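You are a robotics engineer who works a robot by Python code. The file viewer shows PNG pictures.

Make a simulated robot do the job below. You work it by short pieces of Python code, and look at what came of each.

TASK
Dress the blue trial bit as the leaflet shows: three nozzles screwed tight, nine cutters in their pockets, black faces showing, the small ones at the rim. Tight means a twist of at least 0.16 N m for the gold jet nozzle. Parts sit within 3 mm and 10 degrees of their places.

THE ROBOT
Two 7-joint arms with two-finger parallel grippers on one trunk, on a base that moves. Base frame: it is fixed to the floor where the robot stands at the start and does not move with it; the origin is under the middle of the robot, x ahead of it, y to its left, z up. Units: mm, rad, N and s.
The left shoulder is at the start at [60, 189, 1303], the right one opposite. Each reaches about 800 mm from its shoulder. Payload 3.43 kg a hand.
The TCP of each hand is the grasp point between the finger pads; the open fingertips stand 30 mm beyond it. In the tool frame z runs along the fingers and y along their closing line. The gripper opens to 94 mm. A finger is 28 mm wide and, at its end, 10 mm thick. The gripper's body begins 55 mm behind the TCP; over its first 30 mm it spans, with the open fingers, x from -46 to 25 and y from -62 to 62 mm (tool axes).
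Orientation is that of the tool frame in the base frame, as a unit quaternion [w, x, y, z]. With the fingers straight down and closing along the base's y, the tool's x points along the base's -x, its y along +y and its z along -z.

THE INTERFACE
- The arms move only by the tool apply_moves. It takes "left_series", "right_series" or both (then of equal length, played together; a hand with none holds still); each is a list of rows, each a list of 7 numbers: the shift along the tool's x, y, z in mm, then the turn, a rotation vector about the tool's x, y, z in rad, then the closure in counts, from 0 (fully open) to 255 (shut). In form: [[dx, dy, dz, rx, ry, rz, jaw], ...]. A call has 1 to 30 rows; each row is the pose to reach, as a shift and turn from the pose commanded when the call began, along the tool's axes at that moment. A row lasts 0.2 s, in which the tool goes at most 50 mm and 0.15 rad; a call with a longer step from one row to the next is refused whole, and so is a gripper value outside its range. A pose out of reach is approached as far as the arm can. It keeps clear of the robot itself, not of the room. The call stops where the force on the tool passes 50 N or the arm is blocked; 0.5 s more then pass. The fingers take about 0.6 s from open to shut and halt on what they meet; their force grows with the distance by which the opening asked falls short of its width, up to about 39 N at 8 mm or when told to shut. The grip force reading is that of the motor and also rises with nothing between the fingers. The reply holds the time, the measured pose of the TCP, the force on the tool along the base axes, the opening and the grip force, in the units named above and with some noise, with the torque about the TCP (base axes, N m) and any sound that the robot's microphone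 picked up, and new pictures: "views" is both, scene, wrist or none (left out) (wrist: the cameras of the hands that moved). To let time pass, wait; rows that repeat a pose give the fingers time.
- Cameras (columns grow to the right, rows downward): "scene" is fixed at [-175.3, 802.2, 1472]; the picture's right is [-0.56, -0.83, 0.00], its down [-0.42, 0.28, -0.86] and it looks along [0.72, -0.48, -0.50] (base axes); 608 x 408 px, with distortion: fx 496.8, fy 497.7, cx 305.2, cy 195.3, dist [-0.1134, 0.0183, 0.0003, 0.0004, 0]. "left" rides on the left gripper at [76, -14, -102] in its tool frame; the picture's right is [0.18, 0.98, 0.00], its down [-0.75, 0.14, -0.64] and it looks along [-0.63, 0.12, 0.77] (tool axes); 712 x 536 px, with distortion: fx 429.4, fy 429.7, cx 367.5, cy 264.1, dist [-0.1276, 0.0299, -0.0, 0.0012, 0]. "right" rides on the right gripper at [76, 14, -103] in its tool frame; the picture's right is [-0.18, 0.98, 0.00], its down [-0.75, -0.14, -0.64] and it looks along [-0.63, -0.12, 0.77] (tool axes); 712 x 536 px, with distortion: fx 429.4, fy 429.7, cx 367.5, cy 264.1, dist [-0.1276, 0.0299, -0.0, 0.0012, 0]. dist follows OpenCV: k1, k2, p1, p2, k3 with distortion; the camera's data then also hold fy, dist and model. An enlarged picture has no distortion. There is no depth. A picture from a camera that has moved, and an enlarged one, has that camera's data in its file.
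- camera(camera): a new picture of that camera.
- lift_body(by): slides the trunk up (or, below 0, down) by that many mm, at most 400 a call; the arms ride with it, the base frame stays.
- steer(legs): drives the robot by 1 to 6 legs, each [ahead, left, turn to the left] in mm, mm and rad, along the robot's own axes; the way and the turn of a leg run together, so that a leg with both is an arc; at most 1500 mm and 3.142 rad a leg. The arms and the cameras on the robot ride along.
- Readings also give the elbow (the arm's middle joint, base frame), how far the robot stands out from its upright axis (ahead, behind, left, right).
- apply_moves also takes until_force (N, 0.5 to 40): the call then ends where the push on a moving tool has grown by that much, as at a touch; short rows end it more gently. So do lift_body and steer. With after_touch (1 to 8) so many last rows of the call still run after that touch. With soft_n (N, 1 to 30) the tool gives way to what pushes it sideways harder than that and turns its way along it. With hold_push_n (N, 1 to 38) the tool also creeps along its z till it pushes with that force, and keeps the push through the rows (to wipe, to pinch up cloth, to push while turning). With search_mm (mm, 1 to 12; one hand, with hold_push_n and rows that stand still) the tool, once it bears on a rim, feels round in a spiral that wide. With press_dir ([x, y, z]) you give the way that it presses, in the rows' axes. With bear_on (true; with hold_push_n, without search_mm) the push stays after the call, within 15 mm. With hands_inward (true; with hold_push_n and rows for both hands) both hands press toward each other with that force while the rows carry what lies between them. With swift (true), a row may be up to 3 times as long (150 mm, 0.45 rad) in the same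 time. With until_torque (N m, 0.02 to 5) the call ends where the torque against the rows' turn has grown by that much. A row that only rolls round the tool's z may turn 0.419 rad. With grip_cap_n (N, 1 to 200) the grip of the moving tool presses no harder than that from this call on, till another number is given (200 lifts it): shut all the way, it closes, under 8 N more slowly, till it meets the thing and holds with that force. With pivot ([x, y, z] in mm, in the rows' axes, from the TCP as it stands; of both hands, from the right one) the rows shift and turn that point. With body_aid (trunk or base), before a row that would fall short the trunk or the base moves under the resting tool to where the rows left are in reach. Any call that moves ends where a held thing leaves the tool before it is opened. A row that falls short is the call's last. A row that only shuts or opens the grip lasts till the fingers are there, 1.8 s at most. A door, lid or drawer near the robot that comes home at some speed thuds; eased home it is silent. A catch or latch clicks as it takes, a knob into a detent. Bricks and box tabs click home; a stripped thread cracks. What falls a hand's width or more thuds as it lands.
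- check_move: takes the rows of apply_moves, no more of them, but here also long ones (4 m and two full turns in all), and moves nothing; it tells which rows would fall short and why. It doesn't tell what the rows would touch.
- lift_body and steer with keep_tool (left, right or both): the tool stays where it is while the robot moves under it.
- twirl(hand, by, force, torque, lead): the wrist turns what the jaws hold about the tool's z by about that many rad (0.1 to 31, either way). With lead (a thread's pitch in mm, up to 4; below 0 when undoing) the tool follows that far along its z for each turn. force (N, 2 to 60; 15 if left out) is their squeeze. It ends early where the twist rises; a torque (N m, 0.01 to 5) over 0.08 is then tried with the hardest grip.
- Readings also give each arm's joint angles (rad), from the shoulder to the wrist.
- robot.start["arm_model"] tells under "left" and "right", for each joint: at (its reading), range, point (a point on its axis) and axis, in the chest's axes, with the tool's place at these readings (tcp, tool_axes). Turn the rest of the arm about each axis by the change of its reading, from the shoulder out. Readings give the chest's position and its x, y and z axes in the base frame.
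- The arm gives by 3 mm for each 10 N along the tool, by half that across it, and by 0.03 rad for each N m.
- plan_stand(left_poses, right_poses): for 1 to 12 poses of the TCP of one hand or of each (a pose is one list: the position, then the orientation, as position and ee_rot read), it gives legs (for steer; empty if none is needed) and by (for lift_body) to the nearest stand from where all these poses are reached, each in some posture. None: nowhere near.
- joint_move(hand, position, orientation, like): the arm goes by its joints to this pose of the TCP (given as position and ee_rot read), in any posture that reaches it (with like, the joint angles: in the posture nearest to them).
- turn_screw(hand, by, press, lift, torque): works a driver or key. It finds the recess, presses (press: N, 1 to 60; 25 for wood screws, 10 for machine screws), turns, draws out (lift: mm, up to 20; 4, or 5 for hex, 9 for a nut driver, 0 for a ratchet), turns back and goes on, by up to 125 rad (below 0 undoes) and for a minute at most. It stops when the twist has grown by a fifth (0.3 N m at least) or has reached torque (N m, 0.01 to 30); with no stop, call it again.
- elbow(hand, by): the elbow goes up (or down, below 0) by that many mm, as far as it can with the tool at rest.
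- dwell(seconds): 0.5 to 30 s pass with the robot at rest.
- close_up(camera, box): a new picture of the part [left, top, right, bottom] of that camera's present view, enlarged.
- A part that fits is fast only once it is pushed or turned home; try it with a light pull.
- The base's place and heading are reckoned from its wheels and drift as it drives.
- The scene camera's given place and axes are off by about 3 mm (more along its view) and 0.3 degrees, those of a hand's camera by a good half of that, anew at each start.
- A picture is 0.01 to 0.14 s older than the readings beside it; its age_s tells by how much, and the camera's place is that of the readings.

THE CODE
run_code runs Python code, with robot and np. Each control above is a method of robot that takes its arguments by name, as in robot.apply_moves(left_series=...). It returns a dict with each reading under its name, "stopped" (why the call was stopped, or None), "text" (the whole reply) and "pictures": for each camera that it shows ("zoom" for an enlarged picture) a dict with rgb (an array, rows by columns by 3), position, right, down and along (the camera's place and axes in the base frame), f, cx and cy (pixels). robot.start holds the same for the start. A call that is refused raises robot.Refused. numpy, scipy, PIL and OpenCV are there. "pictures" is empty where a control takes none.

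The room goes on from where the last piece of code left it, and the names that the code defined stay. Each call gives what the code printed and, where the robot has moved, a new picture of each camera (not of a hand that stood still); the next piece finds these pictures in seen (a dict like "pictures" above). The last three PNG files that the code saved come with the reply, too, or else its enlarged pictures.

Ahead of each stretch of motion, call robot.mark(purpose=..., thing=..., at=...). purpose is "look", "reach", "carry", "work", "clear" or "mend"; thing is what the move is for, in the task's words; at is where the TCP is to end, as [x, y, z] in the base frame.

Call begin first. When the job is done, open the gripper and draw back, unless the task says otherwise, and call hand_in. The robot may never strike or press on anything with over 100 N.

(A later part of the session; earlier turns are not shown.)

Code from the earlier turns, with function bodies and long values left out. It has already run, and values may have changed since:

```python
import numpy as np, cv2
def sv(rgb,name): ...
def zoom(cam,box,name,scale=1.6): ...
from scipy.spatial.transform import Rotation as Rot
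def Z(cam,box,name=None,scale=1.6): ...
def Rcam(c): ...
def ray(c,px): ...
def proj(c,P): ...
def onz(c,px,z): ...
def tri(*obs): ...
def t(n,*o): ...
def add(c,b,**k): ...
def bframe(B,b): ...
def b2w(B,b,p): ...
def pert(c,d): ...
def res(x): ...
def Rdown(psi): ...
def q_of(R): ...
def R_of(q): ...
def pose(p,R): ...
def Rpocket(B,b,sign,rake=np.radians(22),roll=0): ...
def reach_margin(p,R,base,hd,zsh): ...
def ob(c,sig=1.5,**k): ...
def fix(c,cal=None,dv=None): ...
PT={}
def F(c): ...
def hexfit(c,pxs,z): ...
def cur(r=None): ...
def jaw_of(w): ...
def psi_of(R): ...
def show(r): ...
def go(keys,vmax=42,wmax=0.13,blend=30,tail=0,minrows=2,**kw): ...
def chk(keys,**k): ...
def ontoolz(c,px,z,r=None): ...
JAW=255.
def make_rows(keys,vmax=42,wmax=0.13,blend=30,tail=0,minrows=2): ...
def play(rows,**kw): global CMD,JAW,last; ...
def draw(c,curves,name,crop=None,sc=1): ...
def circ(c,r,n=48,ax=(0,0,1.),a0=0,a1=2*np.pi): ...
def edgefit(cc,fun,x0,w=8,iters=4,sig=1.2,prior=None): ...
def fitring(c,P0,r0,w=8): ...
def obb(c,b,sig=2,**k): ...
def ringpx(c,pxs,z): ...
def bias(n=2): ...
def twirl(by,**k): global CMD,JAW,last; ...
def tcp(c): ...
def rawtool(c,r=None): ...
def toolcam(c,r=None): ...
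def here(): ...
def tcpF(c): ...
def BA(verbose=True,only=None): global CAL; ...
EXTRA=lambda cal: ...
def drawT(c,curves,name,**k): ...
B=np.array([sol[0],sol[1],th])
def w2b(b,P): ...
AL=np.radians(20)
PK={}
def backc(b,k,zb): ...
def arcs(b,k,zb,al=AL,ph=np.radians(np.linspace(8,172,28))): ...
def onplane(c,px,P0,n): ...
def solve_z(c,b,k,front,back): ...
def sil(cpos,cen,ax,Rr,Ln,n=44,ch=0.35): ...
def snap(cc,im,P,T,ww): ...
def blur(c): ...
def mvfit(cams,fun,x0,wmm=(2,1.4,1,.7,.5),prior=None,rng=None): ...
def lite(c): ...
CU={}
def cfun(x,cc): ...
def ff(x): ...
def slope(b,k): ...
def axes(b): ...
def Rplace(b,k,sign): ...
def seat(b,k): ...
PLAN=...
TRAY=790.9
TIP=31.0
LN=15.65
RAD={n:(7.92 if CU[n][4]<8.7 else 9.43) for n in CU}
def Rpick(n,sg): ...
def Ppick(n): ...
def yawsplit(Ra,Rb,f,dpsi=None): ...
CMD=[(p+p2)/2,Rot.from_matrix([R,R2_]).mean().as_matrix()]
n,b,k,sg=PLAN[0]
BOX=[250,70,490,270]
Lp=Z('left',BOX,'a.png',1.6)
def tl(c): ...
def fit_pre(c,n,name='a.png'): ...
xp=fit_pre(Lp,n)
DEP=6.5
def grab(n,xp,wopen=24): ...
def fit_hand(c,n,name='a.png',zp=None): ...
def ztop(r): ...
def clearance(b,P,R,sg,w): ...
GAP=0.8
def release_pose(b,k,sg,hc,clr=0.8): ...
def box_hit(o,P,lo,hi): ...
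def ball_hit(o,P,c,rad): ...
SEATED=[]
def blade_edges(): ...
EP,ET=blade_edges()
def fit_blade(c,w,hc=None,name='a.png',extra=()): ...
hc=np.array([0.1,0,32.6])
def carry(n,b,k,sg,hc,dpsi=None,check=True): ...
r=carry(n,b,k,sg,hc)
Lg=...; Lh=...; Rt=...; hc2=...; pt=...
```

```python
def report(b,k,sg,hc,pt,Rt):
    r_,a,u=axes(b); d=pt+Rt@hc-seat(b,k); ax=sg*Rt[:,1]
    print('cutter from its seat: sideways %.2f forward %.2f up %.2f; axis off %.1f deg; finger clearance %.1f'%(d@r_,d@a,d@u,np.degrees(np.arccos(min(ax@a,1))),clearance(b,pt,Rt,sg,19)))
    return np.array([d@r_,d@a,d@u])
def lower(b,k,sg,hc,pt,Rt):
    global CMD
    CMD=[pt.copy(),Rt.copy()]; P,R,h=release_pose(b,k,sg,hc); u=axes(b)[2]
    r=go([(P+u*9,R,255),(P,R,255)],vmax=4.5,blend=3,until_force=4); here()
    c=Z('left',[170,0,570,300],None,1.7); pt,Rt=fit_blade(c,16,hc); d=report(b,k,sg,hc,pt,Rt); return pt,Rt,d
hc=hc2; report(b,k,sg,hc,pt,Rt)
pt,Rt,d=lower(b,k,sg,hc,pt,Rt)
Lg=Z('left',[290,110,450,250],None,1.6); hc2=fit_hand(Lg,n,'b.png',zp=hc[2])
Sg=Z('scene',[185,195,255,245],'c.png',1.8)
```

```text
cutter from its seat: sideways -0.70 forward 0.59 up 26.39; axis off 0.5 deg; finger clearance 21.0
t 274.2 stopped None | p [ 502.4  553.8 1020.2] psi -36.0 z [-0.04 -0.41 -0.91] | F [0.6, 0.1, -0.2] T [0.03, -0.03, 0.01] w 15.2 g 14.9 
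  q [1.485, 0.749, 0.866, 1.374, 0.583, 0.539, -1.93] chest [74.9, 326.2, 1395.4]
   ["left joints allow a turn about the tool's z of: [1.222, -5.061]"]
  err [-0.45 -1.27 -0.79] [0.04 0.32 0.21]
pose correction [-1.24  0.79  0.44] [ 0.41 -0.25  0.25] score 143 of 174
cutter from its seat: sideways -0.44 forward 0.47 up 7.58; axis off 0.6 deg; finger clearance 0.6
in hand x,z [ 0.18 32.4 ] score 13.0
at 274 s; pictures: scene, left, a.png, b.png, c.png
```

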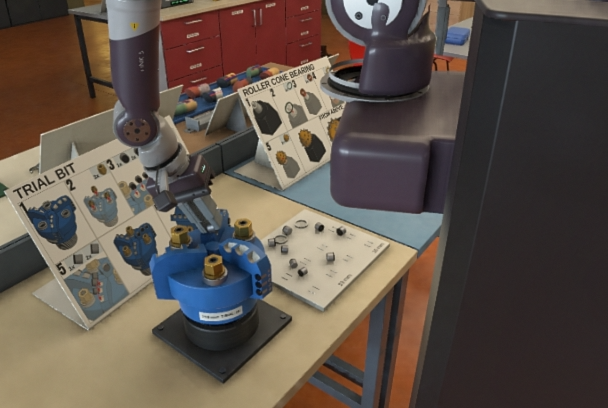

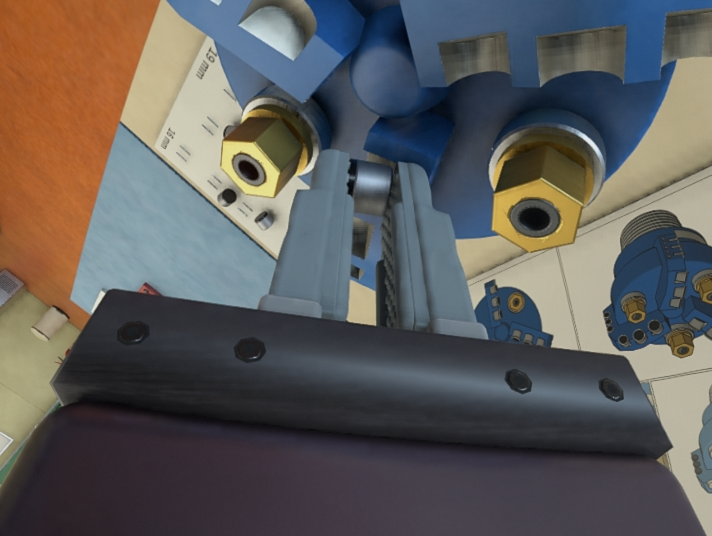

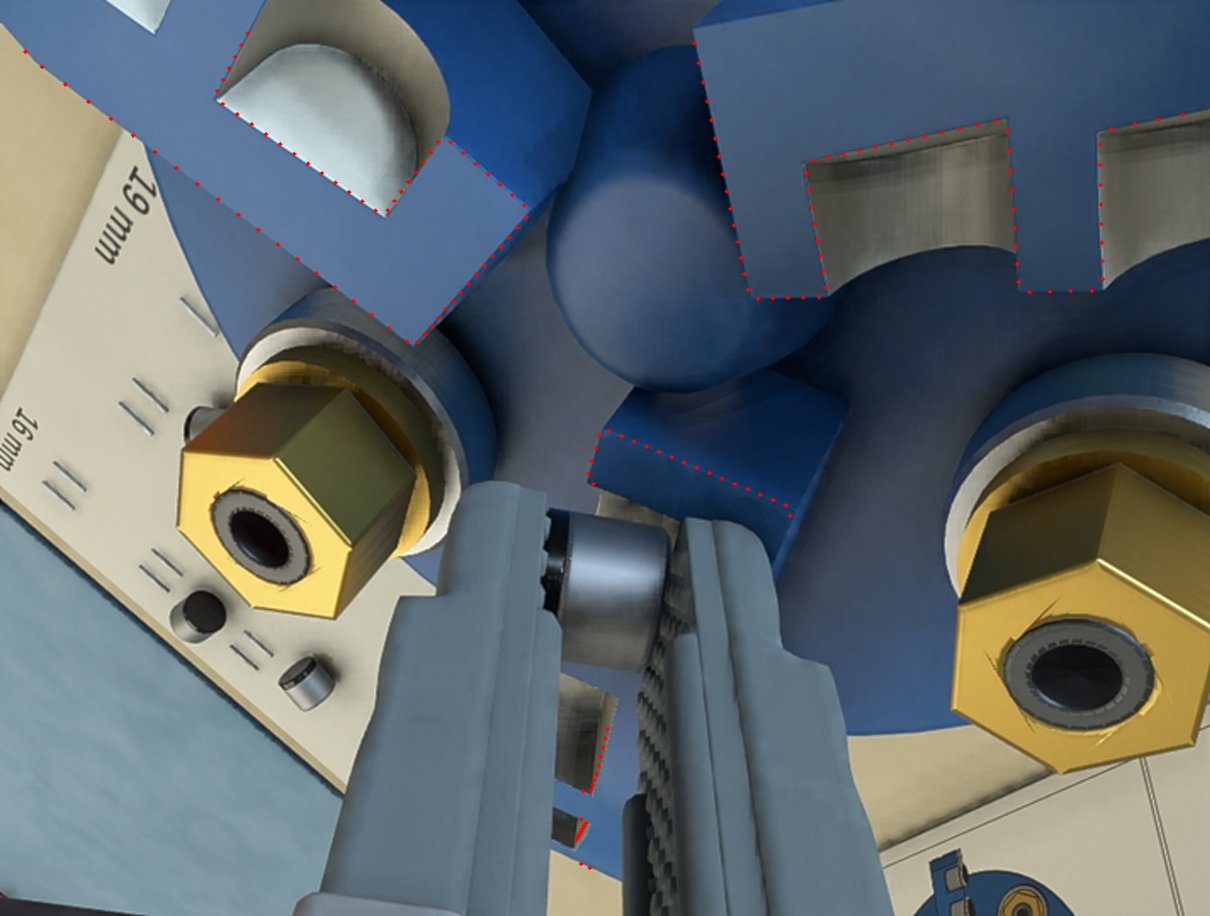

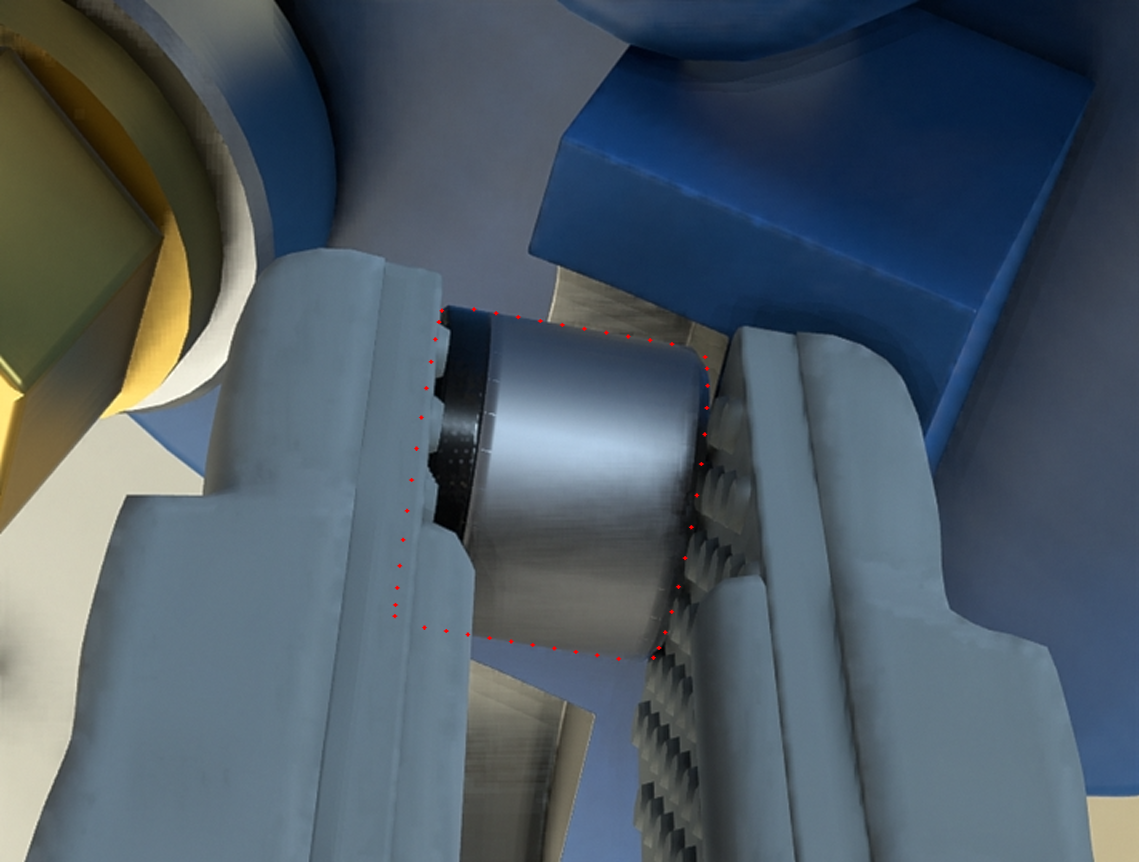

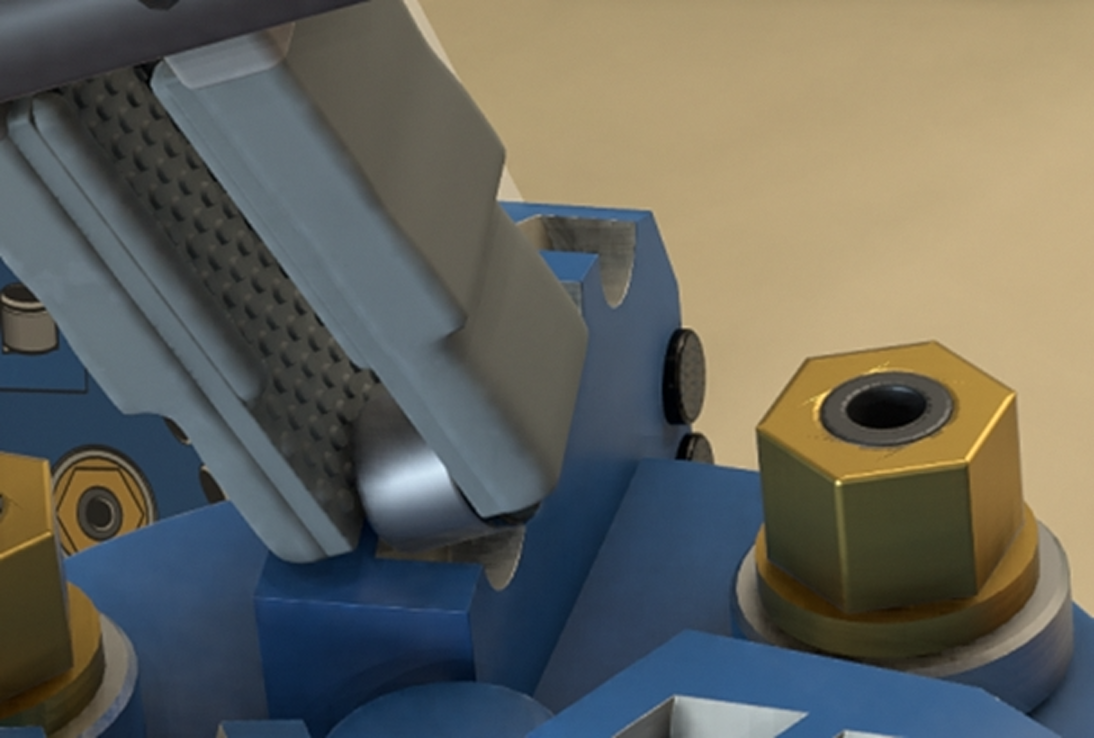

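```python
robot.mark(purpose='clear',thing='large cutter',at=CMD[0].round(1).tolist())
r=play([[0,0,0,0,0,0,jaw_of(20)]]); here()
def seated_sil(c,b,k,pt,Rt):
    r_,a,u=axes(b); return sil(toolcam(c)['position'],Rt.T@(seat(b,k)-pt),Rt.T@a,9.43 if k<3 else 7.92,LN)[0]
Lg=Z('left',[290,110,450,250],None,1.6); drawT(Lg,[seated_sil(Lg,b,k,pt,Rt)],'b.png')
Sg=Z('scene',[185,195,255,245],'c.png',1.8)
```

```text
t 275.9 stopped None | p [ 502.7  553.9 1020.4] psi -36.0 z [-0.04 -0.4  -0.92] | F [0.2, -0.2, -0.2] T [0.03, 0.01, 0.03] w 20.5 g 0.4 
  q [1.484, 0.745, 0.867, 1.375, 0.585, 0.534, -1.929] chest [74.1, 326.5, 1395.3]
   ["left joints allow a turn about the tool's z of: [1.222, -5.061]"]
  err [-0.15 -1.17 -0.59] [0.22 0.14 0.25]
at 276 s; pictures: scene, left, b.png, c.png
```

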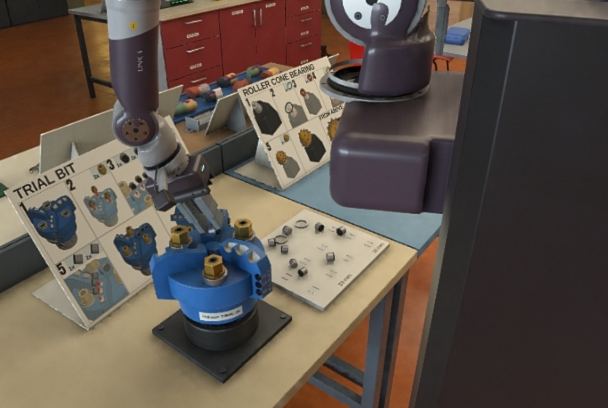

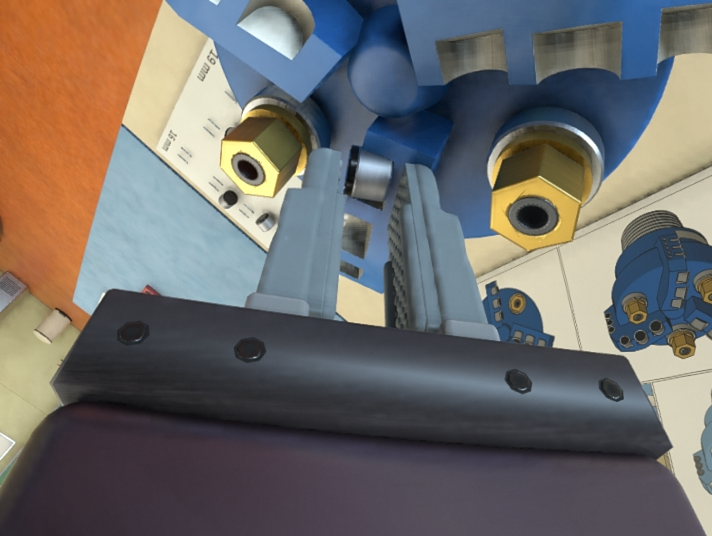

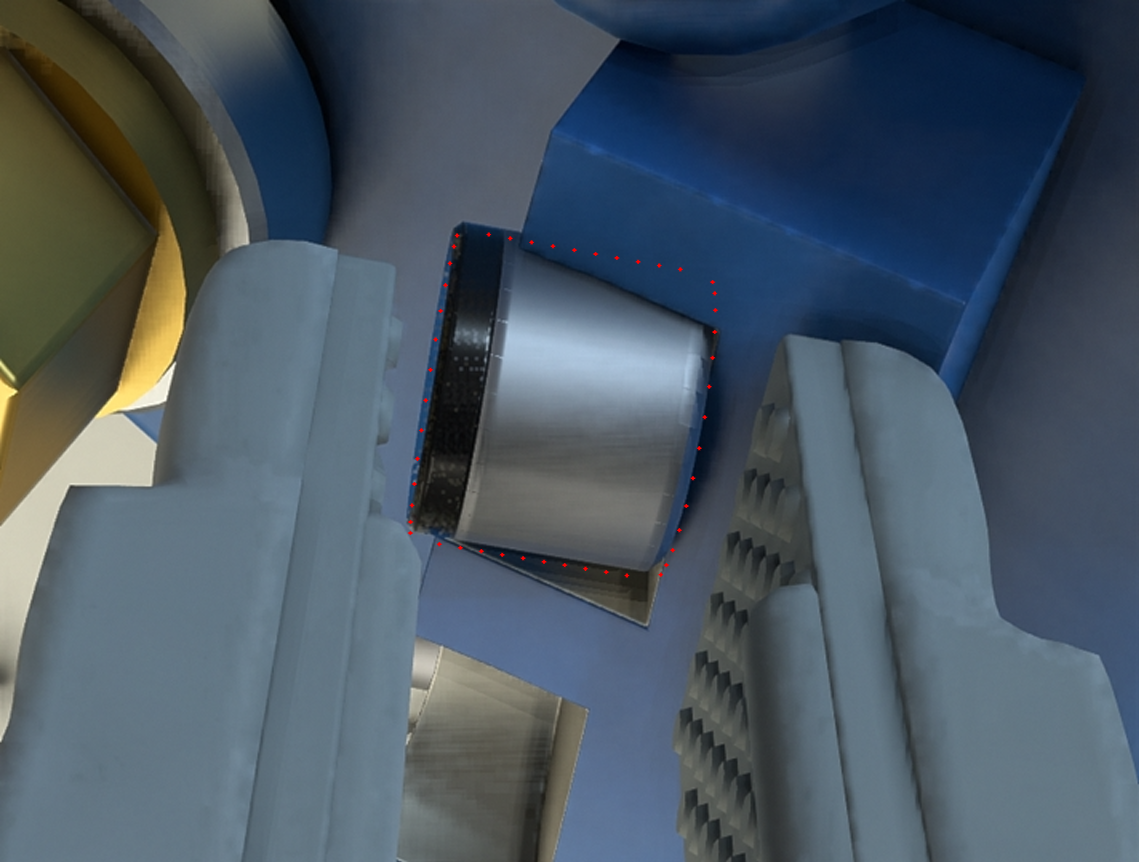

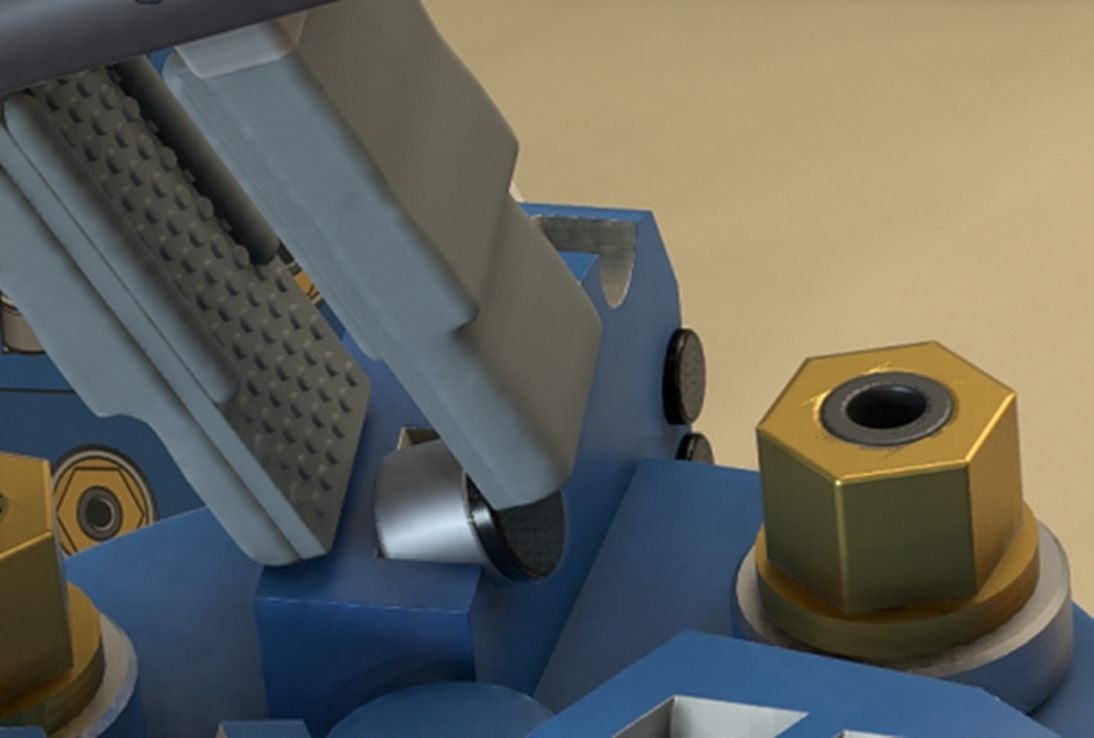

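```python
SEATED.append((b,k))
def to_next(i,release=False,dpsi=None,wopen=28):
    global n,b,k,sg,xp,Lp
    u=axes(b)[2]; p0,R0=CMD
    n,b,k,sg=PLAN[i]; Rp=Rpick(n,sg); Pp=Ppick(n); pre=Pp+[0,0,22]
    top=p0+u*30+[0,0,10]; top[2]=max(top[2],1058)
    f=np.clip((top[1]-410)/(top[1]-pre[1]),0,.85); mid=np.array([*(top[:2]+f*(pre[:2]-top[:2])),1050])
    keys=[(p0+u*14,R0,JAW),(top,R0,jaw_of(24)),(mid,yawsplit(R0,Rp,.55,dpsi),jaw_of(wopen)),(pre+[0,0,80],Rp,jaw_of(wopen)),(pre,Rp,jaw_of(wopen))]
    rows=make_rows(keys,blend=20); t_=robot.check_move(left_series=rows)['text']; print(len(rows),t_)
    if not t_.startswith('every row'): return
    robot.mark(purpose='reach',thing=('large' if RAD[n]>9 else 'small')+' cutter',at=Pp.round(1).tolist())
    play(rows); here()
    Lp=Z('left',BOX,None,1.6); xp=fit_pre(Lp,n)
to_next(1)
Sg=Z('scene',[185,195,255,245],'c.png',1.6)
```

```text
13 every row is in reach
t 279.1 stopped None | p [512.3 271.9 854.5] psi -24.2 z [-0.01  0.   -1.  ] | F [-0.3, -0.6, 0.1] T [0.02, 0.0, 0.01] w 27.5 g 0.2 
  q [0.284, 1.258, 0.874, 1.014, 1.412, 0.002, -1.335] chest [75.4, 323.5, 1395.8]
   ["left joints allow a turn about the tool's z of: [5.934, -5.76]"]
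  err [-1.06 -1.98 -1.76] [ 0.07  0.34 -0.06]
predicted [-0.01 -0.2  54.25] fitted [-0.08  1.04 53.82] turn -0.2 L 15.46 score 47
at 279 s; pictures: scene, left, a.png, c.png
```

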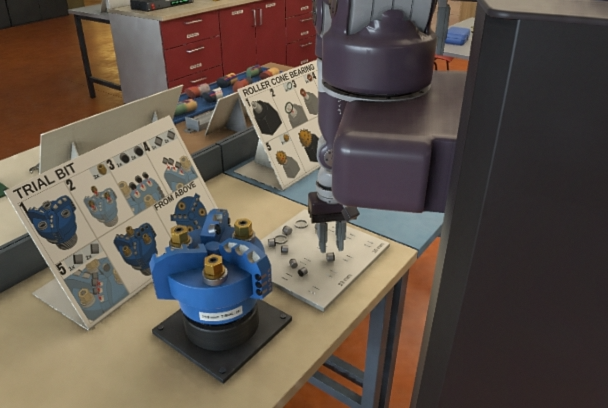

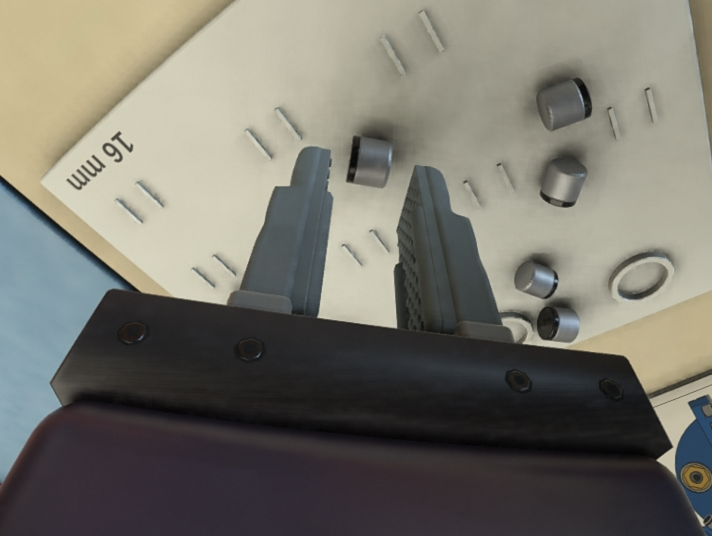

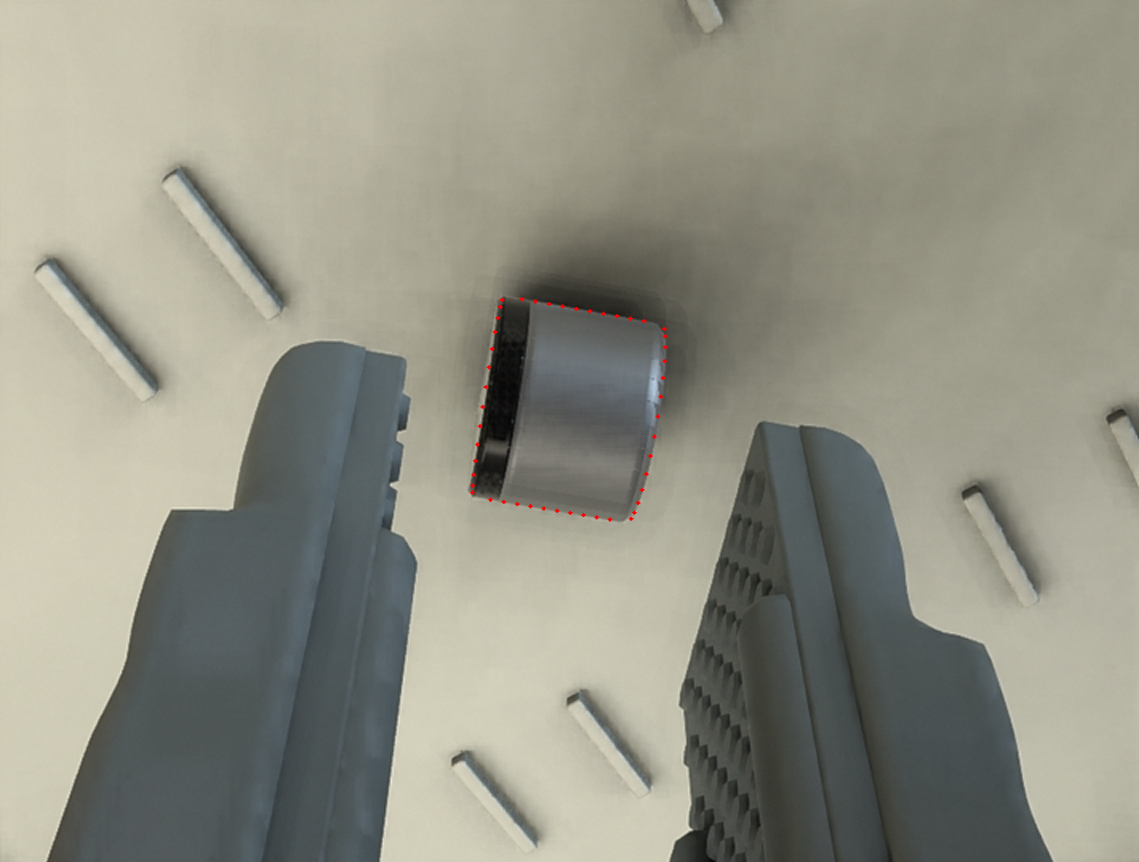

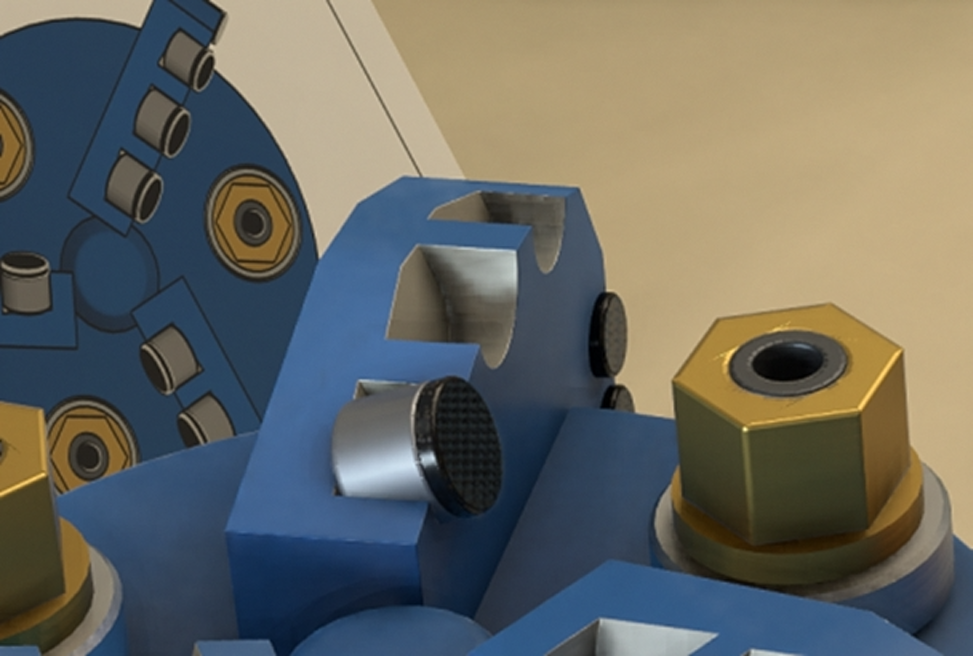

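```python
DEP=6.0
def pick_and_carry(dpsi=None,wopen=24):
    global hc,pt,Rt,Lg,Lh
    r=grab(n,xp,wopen); p,_=here(); zt=0.5*(p[2]+r['left_position'][2])-(TRAY+RAD[n]); print('depth by pose',zt)
    Lg=Z('left',[290,110,450,250],None,1.6); hc=fit_hand(Lg,n,'c.png',zp=0.5*(zt+TIP-DEP+RAD[n]))
    if not (14<r['left_width']<17 and abs(hc[0])<3 and hc[2]<TIP+RAD[n]-4): print('check the grip'); return
    if carry(n,b,k,sg,hc,dpsi) is None: return
    here(); Lg=Z('left',[290,110,450,250],None,1.6); hc=fit_hand(Lg,n,'b.png',zp=hc[2])
    Lh=Z('left',[170,0,570,300],None,1.7); pt,Rt=fit_blade(Lh,16,hc); report(b,k,sg,hc,pt,Rt)
pick_and_carry()
```

```text
t 282.1 stopped None | p [511.7 273.8 836.1] psi -23.8 z [-0.01  0.01 -1.  ] | F [1.1, 0.0, 0.5] T [0.0, -0.02, 0.03] w 15.2 g 14.6 
  q [0.288, 1.353, 0.819, 0.979, 1.403, -0.002, -1.323] chest [75.6, 323.6, 1395.8]
   ["left joints allow a turn about the tool's z of: [5.934, -5.76]"]
  err [-2.16 -1.   -0.77] [0.3  0.29 0.24]
depth by pose 35.75236676802888
in hand x,z [-0.53 34.79] score 14.2
release [ 525.67  535.53 1028.39] drop 5.7
every row is in reach
t 285.1 stopped None | p [ 531.4  539.7 1045.4] psi -38.6 z [-0.14 -0.33 -0.94] | F [-0.2, -0.3, -0.4] T [0.0, 0.05, -0.02] w 15.2 g 14.3 
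  q [1.335, 0.859, 0.504, 1.611, 0.433, 0.508, -1.656] chest [74.6, 326.1, 1396.7]
   ["left joints allow a turn about the tool's z of: [1.396, -4.712]"]
  err [ 1.69 -0.47  0.09] [0.39 0.3  0.22]
in hand x,z [-0.56 34.66] score 13.5
pose correction [ 0.33 -0.4  -0.02] [ 0.02 -0.67 -0.03] score 52 of 57
cutter from its seat: sideways 0.45 forward -0.70 up 24.35; axis off 0.5 deg; finger clearance 20.4
at 285 s; pictures: scene, left, c.png, b.png, a.png
```

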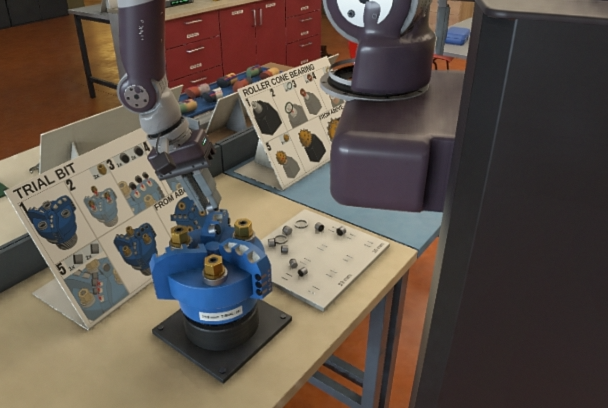

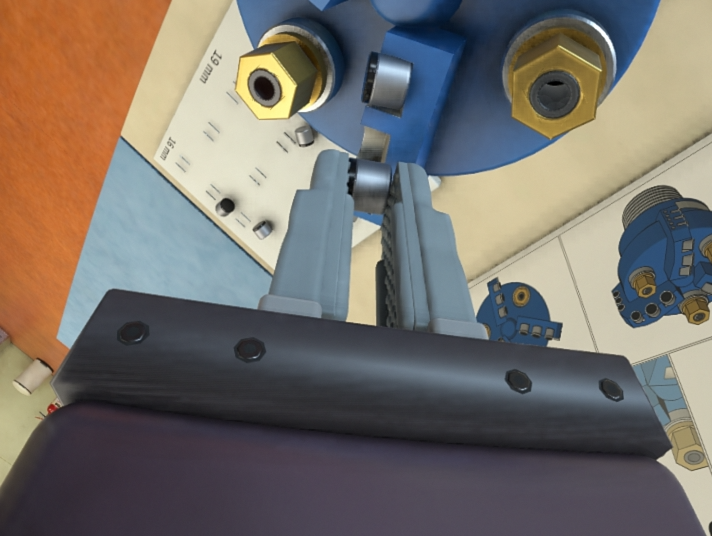

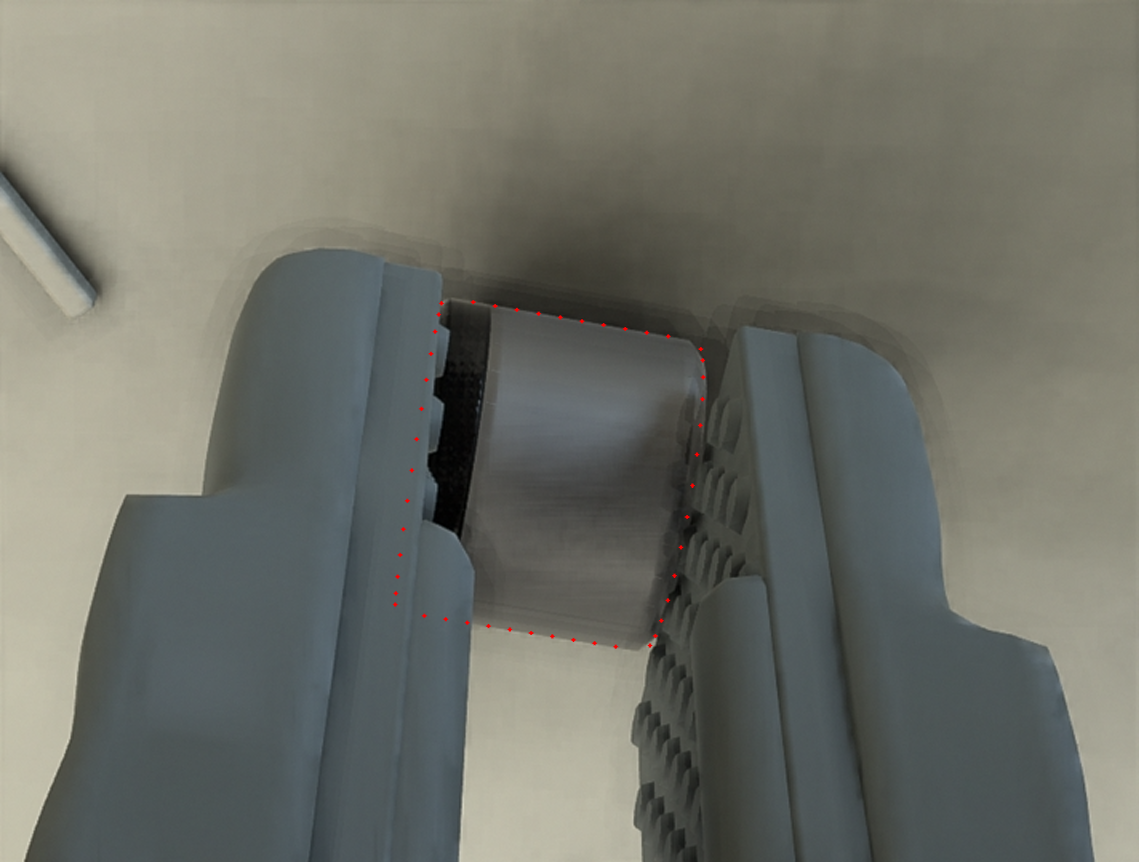

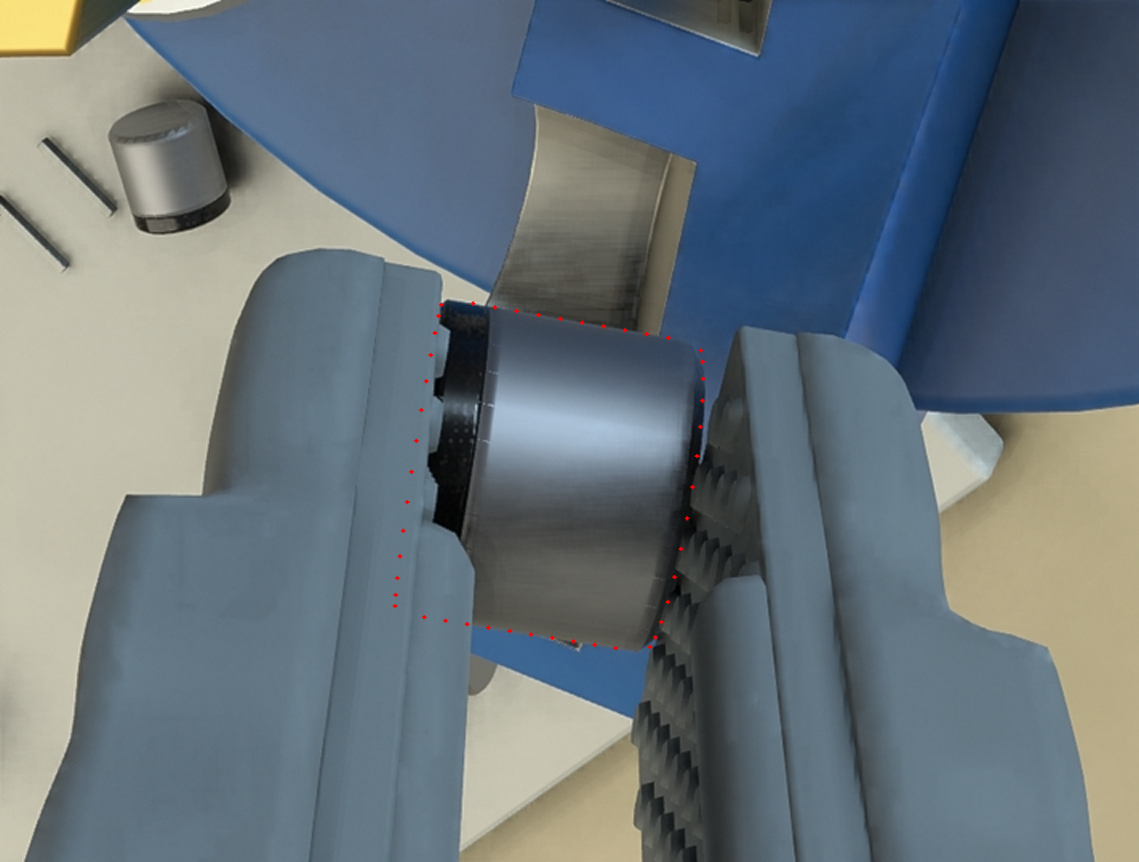

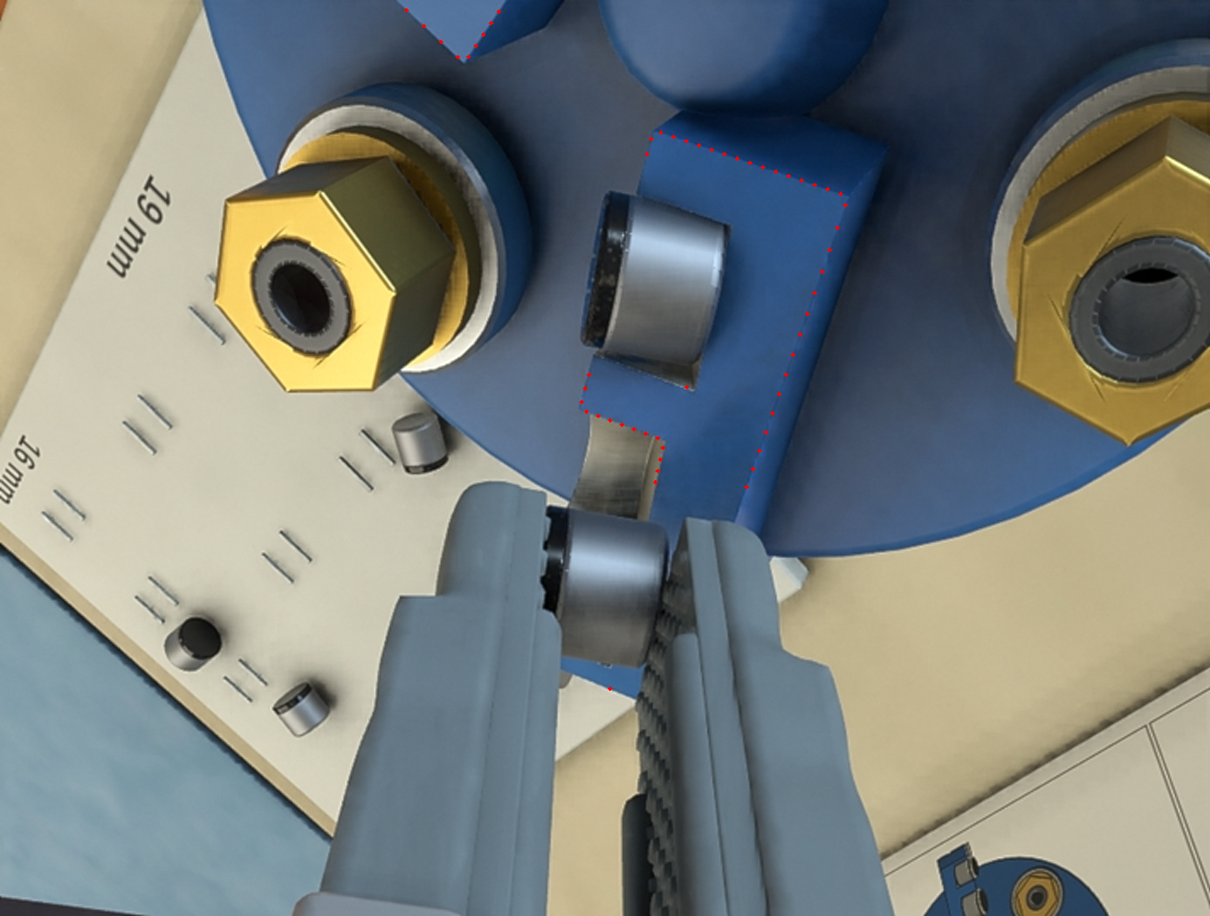

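```python
GAP=1.0
def lower2(sbox):
    global pt,Rt,d,hc,Lg
    pt,Rt,d=lower(b,k,sg,hc,pt,Rt)
    Lg=Z('left',[290,110,450,250],None,1.6); h2=fit_hand(Lg,n,'b.png',zp=hc[2])
    Z('scene',sbox,'c.png',1.6)
lower2([185,190,255,240])
```

```text
t 286.7 stopped None | p [ 523.4  534.5 1028.8] psi -39.0 z [-0.15 -0.33 -0.93] | F [1.1, 0.0, 0.0] T [0.0, 0.0, 0.01] w 15.2 g 14.4 
  q [1.332, 0.899, 0.525, 1.587, 0.459, 0.483, -1.691] chest [74.4, 326.5, 1396.7]
   ["left joints allow a turn about the tool's z of: [1.396, -4.712]"]
  err [-2.13 -0.88  0.37] [-0.09  0.75 -0.28]
pose correction [-0.87 -0.17 -0.53] [-0.04 -0.6   0.05] score 46 of 51
cutter from its seat: sideways -0.52 forward 2.08 up 5.32; axis off 0.3 deg; finger clearance 0.7
in hand x,z [-0.58 34.67] score 13.2
at 287 s; pictures: scene, left, a.png, b.png, c.png
```

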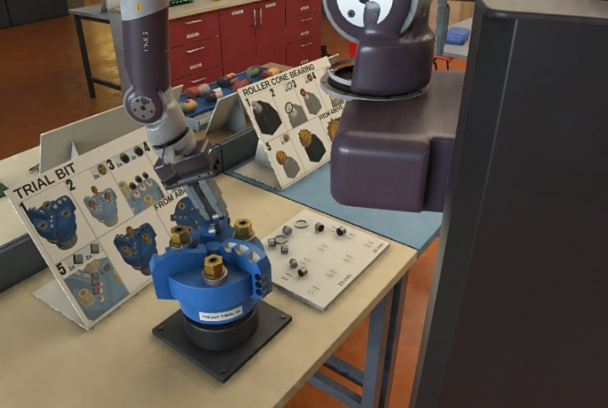

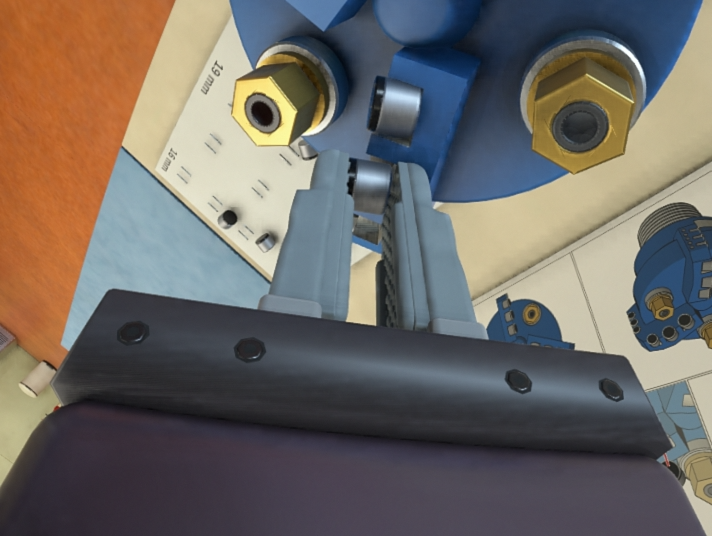

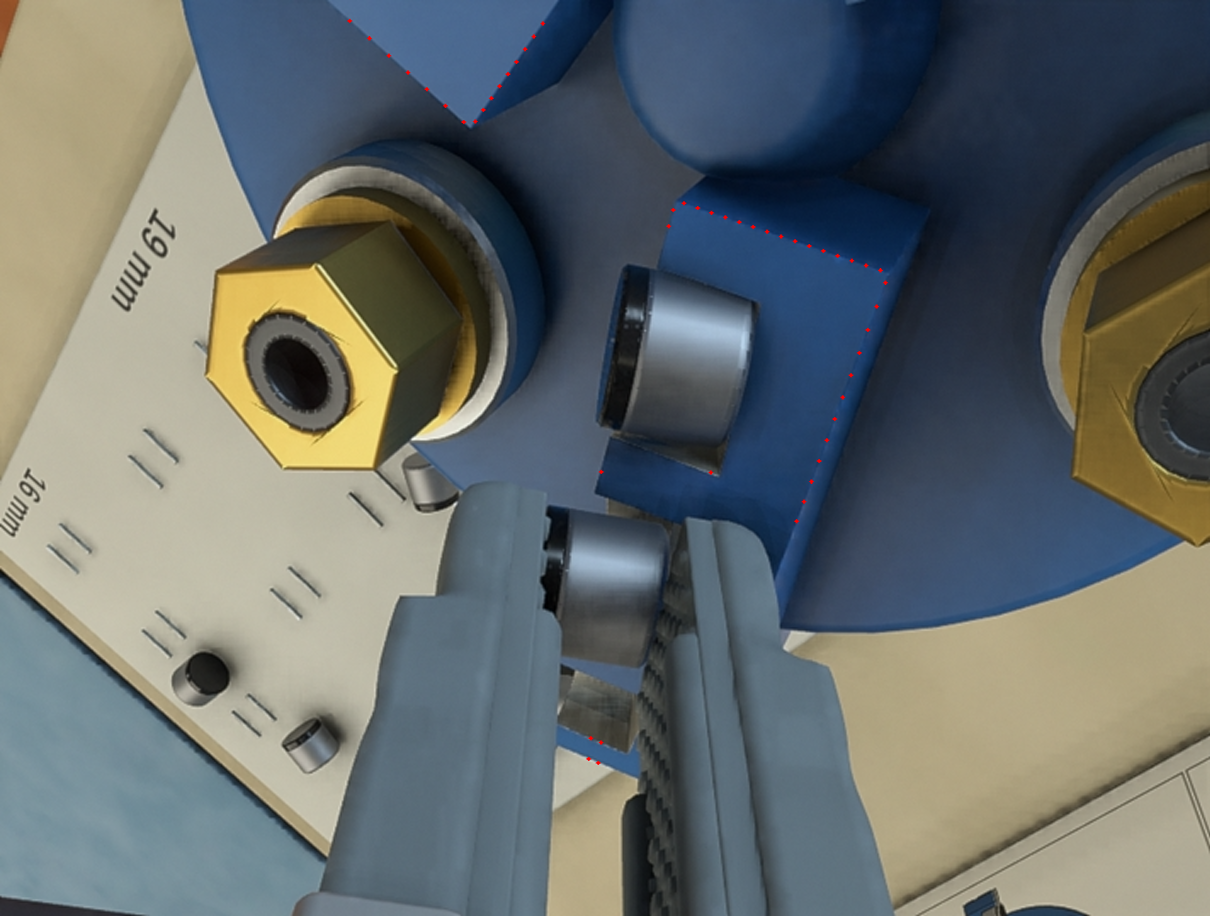

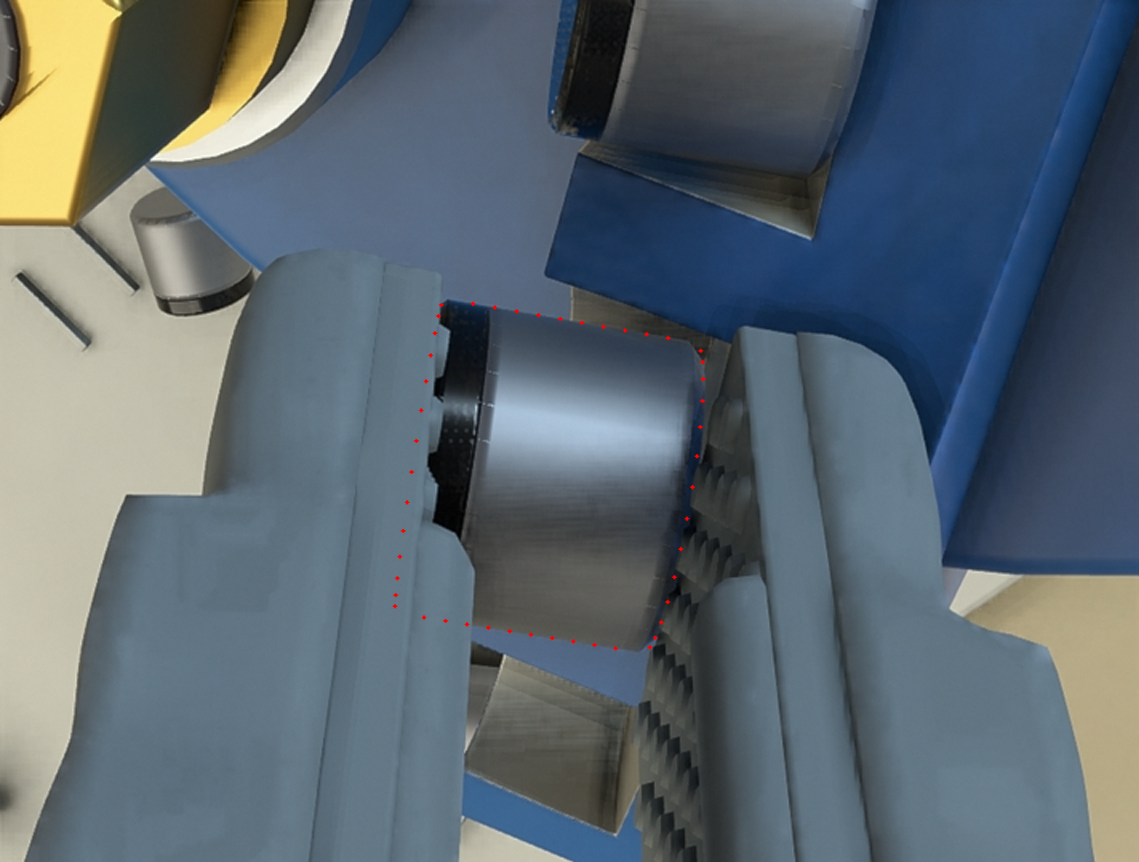

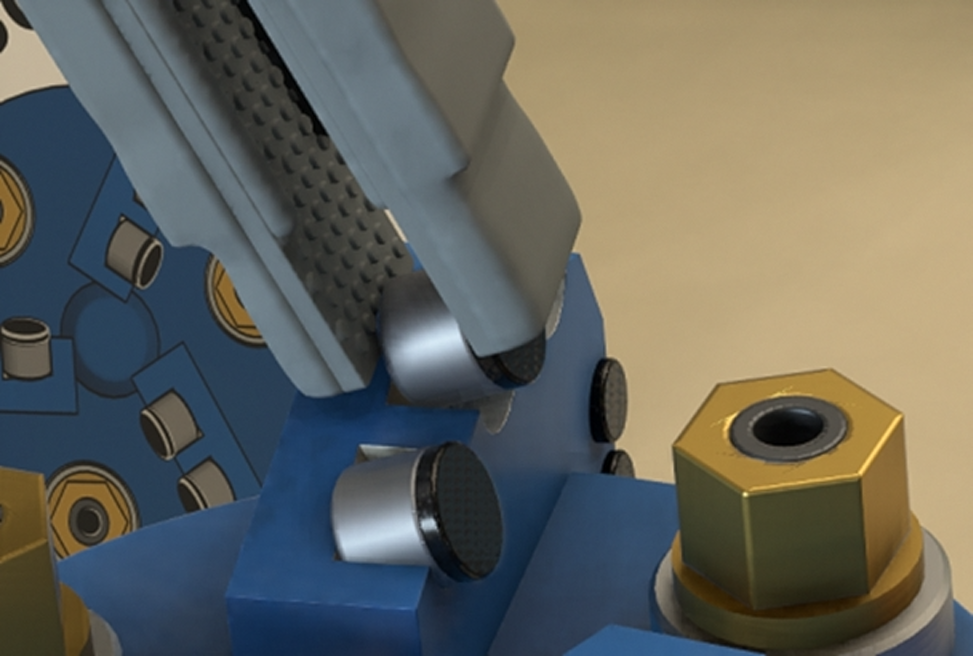

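```python
def let_go(d,sbox=None,fwd=1.0):
    global Lg
    r_,a,u=axes(b); sh=np.zeros(3)
    if abs(d[0])>0.7: sh-=r_*d[0]*0.8
    if d[1]>1.6: sh+=(fwd-d[1])*a+u*0.2
    t_=[float(v) for v in CMD[1].T@sh]+[0,0,0]
    rows=([t_+[255.]]*2 if np.linalg.norm(sh)>0 else [])+[t_+[jaw_of(20)]]
    robot.mark(purpose='clear',thing=('large' if RAD[n]>9 else 'small')+' cutter',at=(CMD[0]+sh).round(1).tolist())
    play(rows); here(); SEATED.append((b,k))
    c=Z('left',[170,0,570,300],None,1.7); p2,R2=fit_blade(c,20)
    Lg=Z('left',[290,110,450,250],None,1.6); drawT(Lg,[seated_sil(Lg,b,k,p2,R2)],'b.png')
    if sbox: Z('scene',sbox,'c.png',1.6)
let_go(d,[185,190,255,240])
```

```text
t 288.8 stopped None | p [ 524.3  536.  1028.7] psi -39.0 z [-0.15 -0.33 -0.93] | F [0.3, 1.8, 2.5] T [0.07, -0.02, -0.01] w 19.8 g 0.0 
  q [1.333, 0.904, 0.524, 1.58, 0.459, 0.489, -1.693] chest [73.9, 326.0, 1396.8]
   ["left joints allow a turn about the tool's z of: [1.396, -4.712]"]
  err [-1.95 -0.2   0.45] [-0.17  0.52 -0.34]
pose correction [-0.44 -0.36 -0.17] [-0.03 -0.53  0.12] score 64 of 69
at 289 s; pictures: scene, left, a.png, b.png, c.png
```

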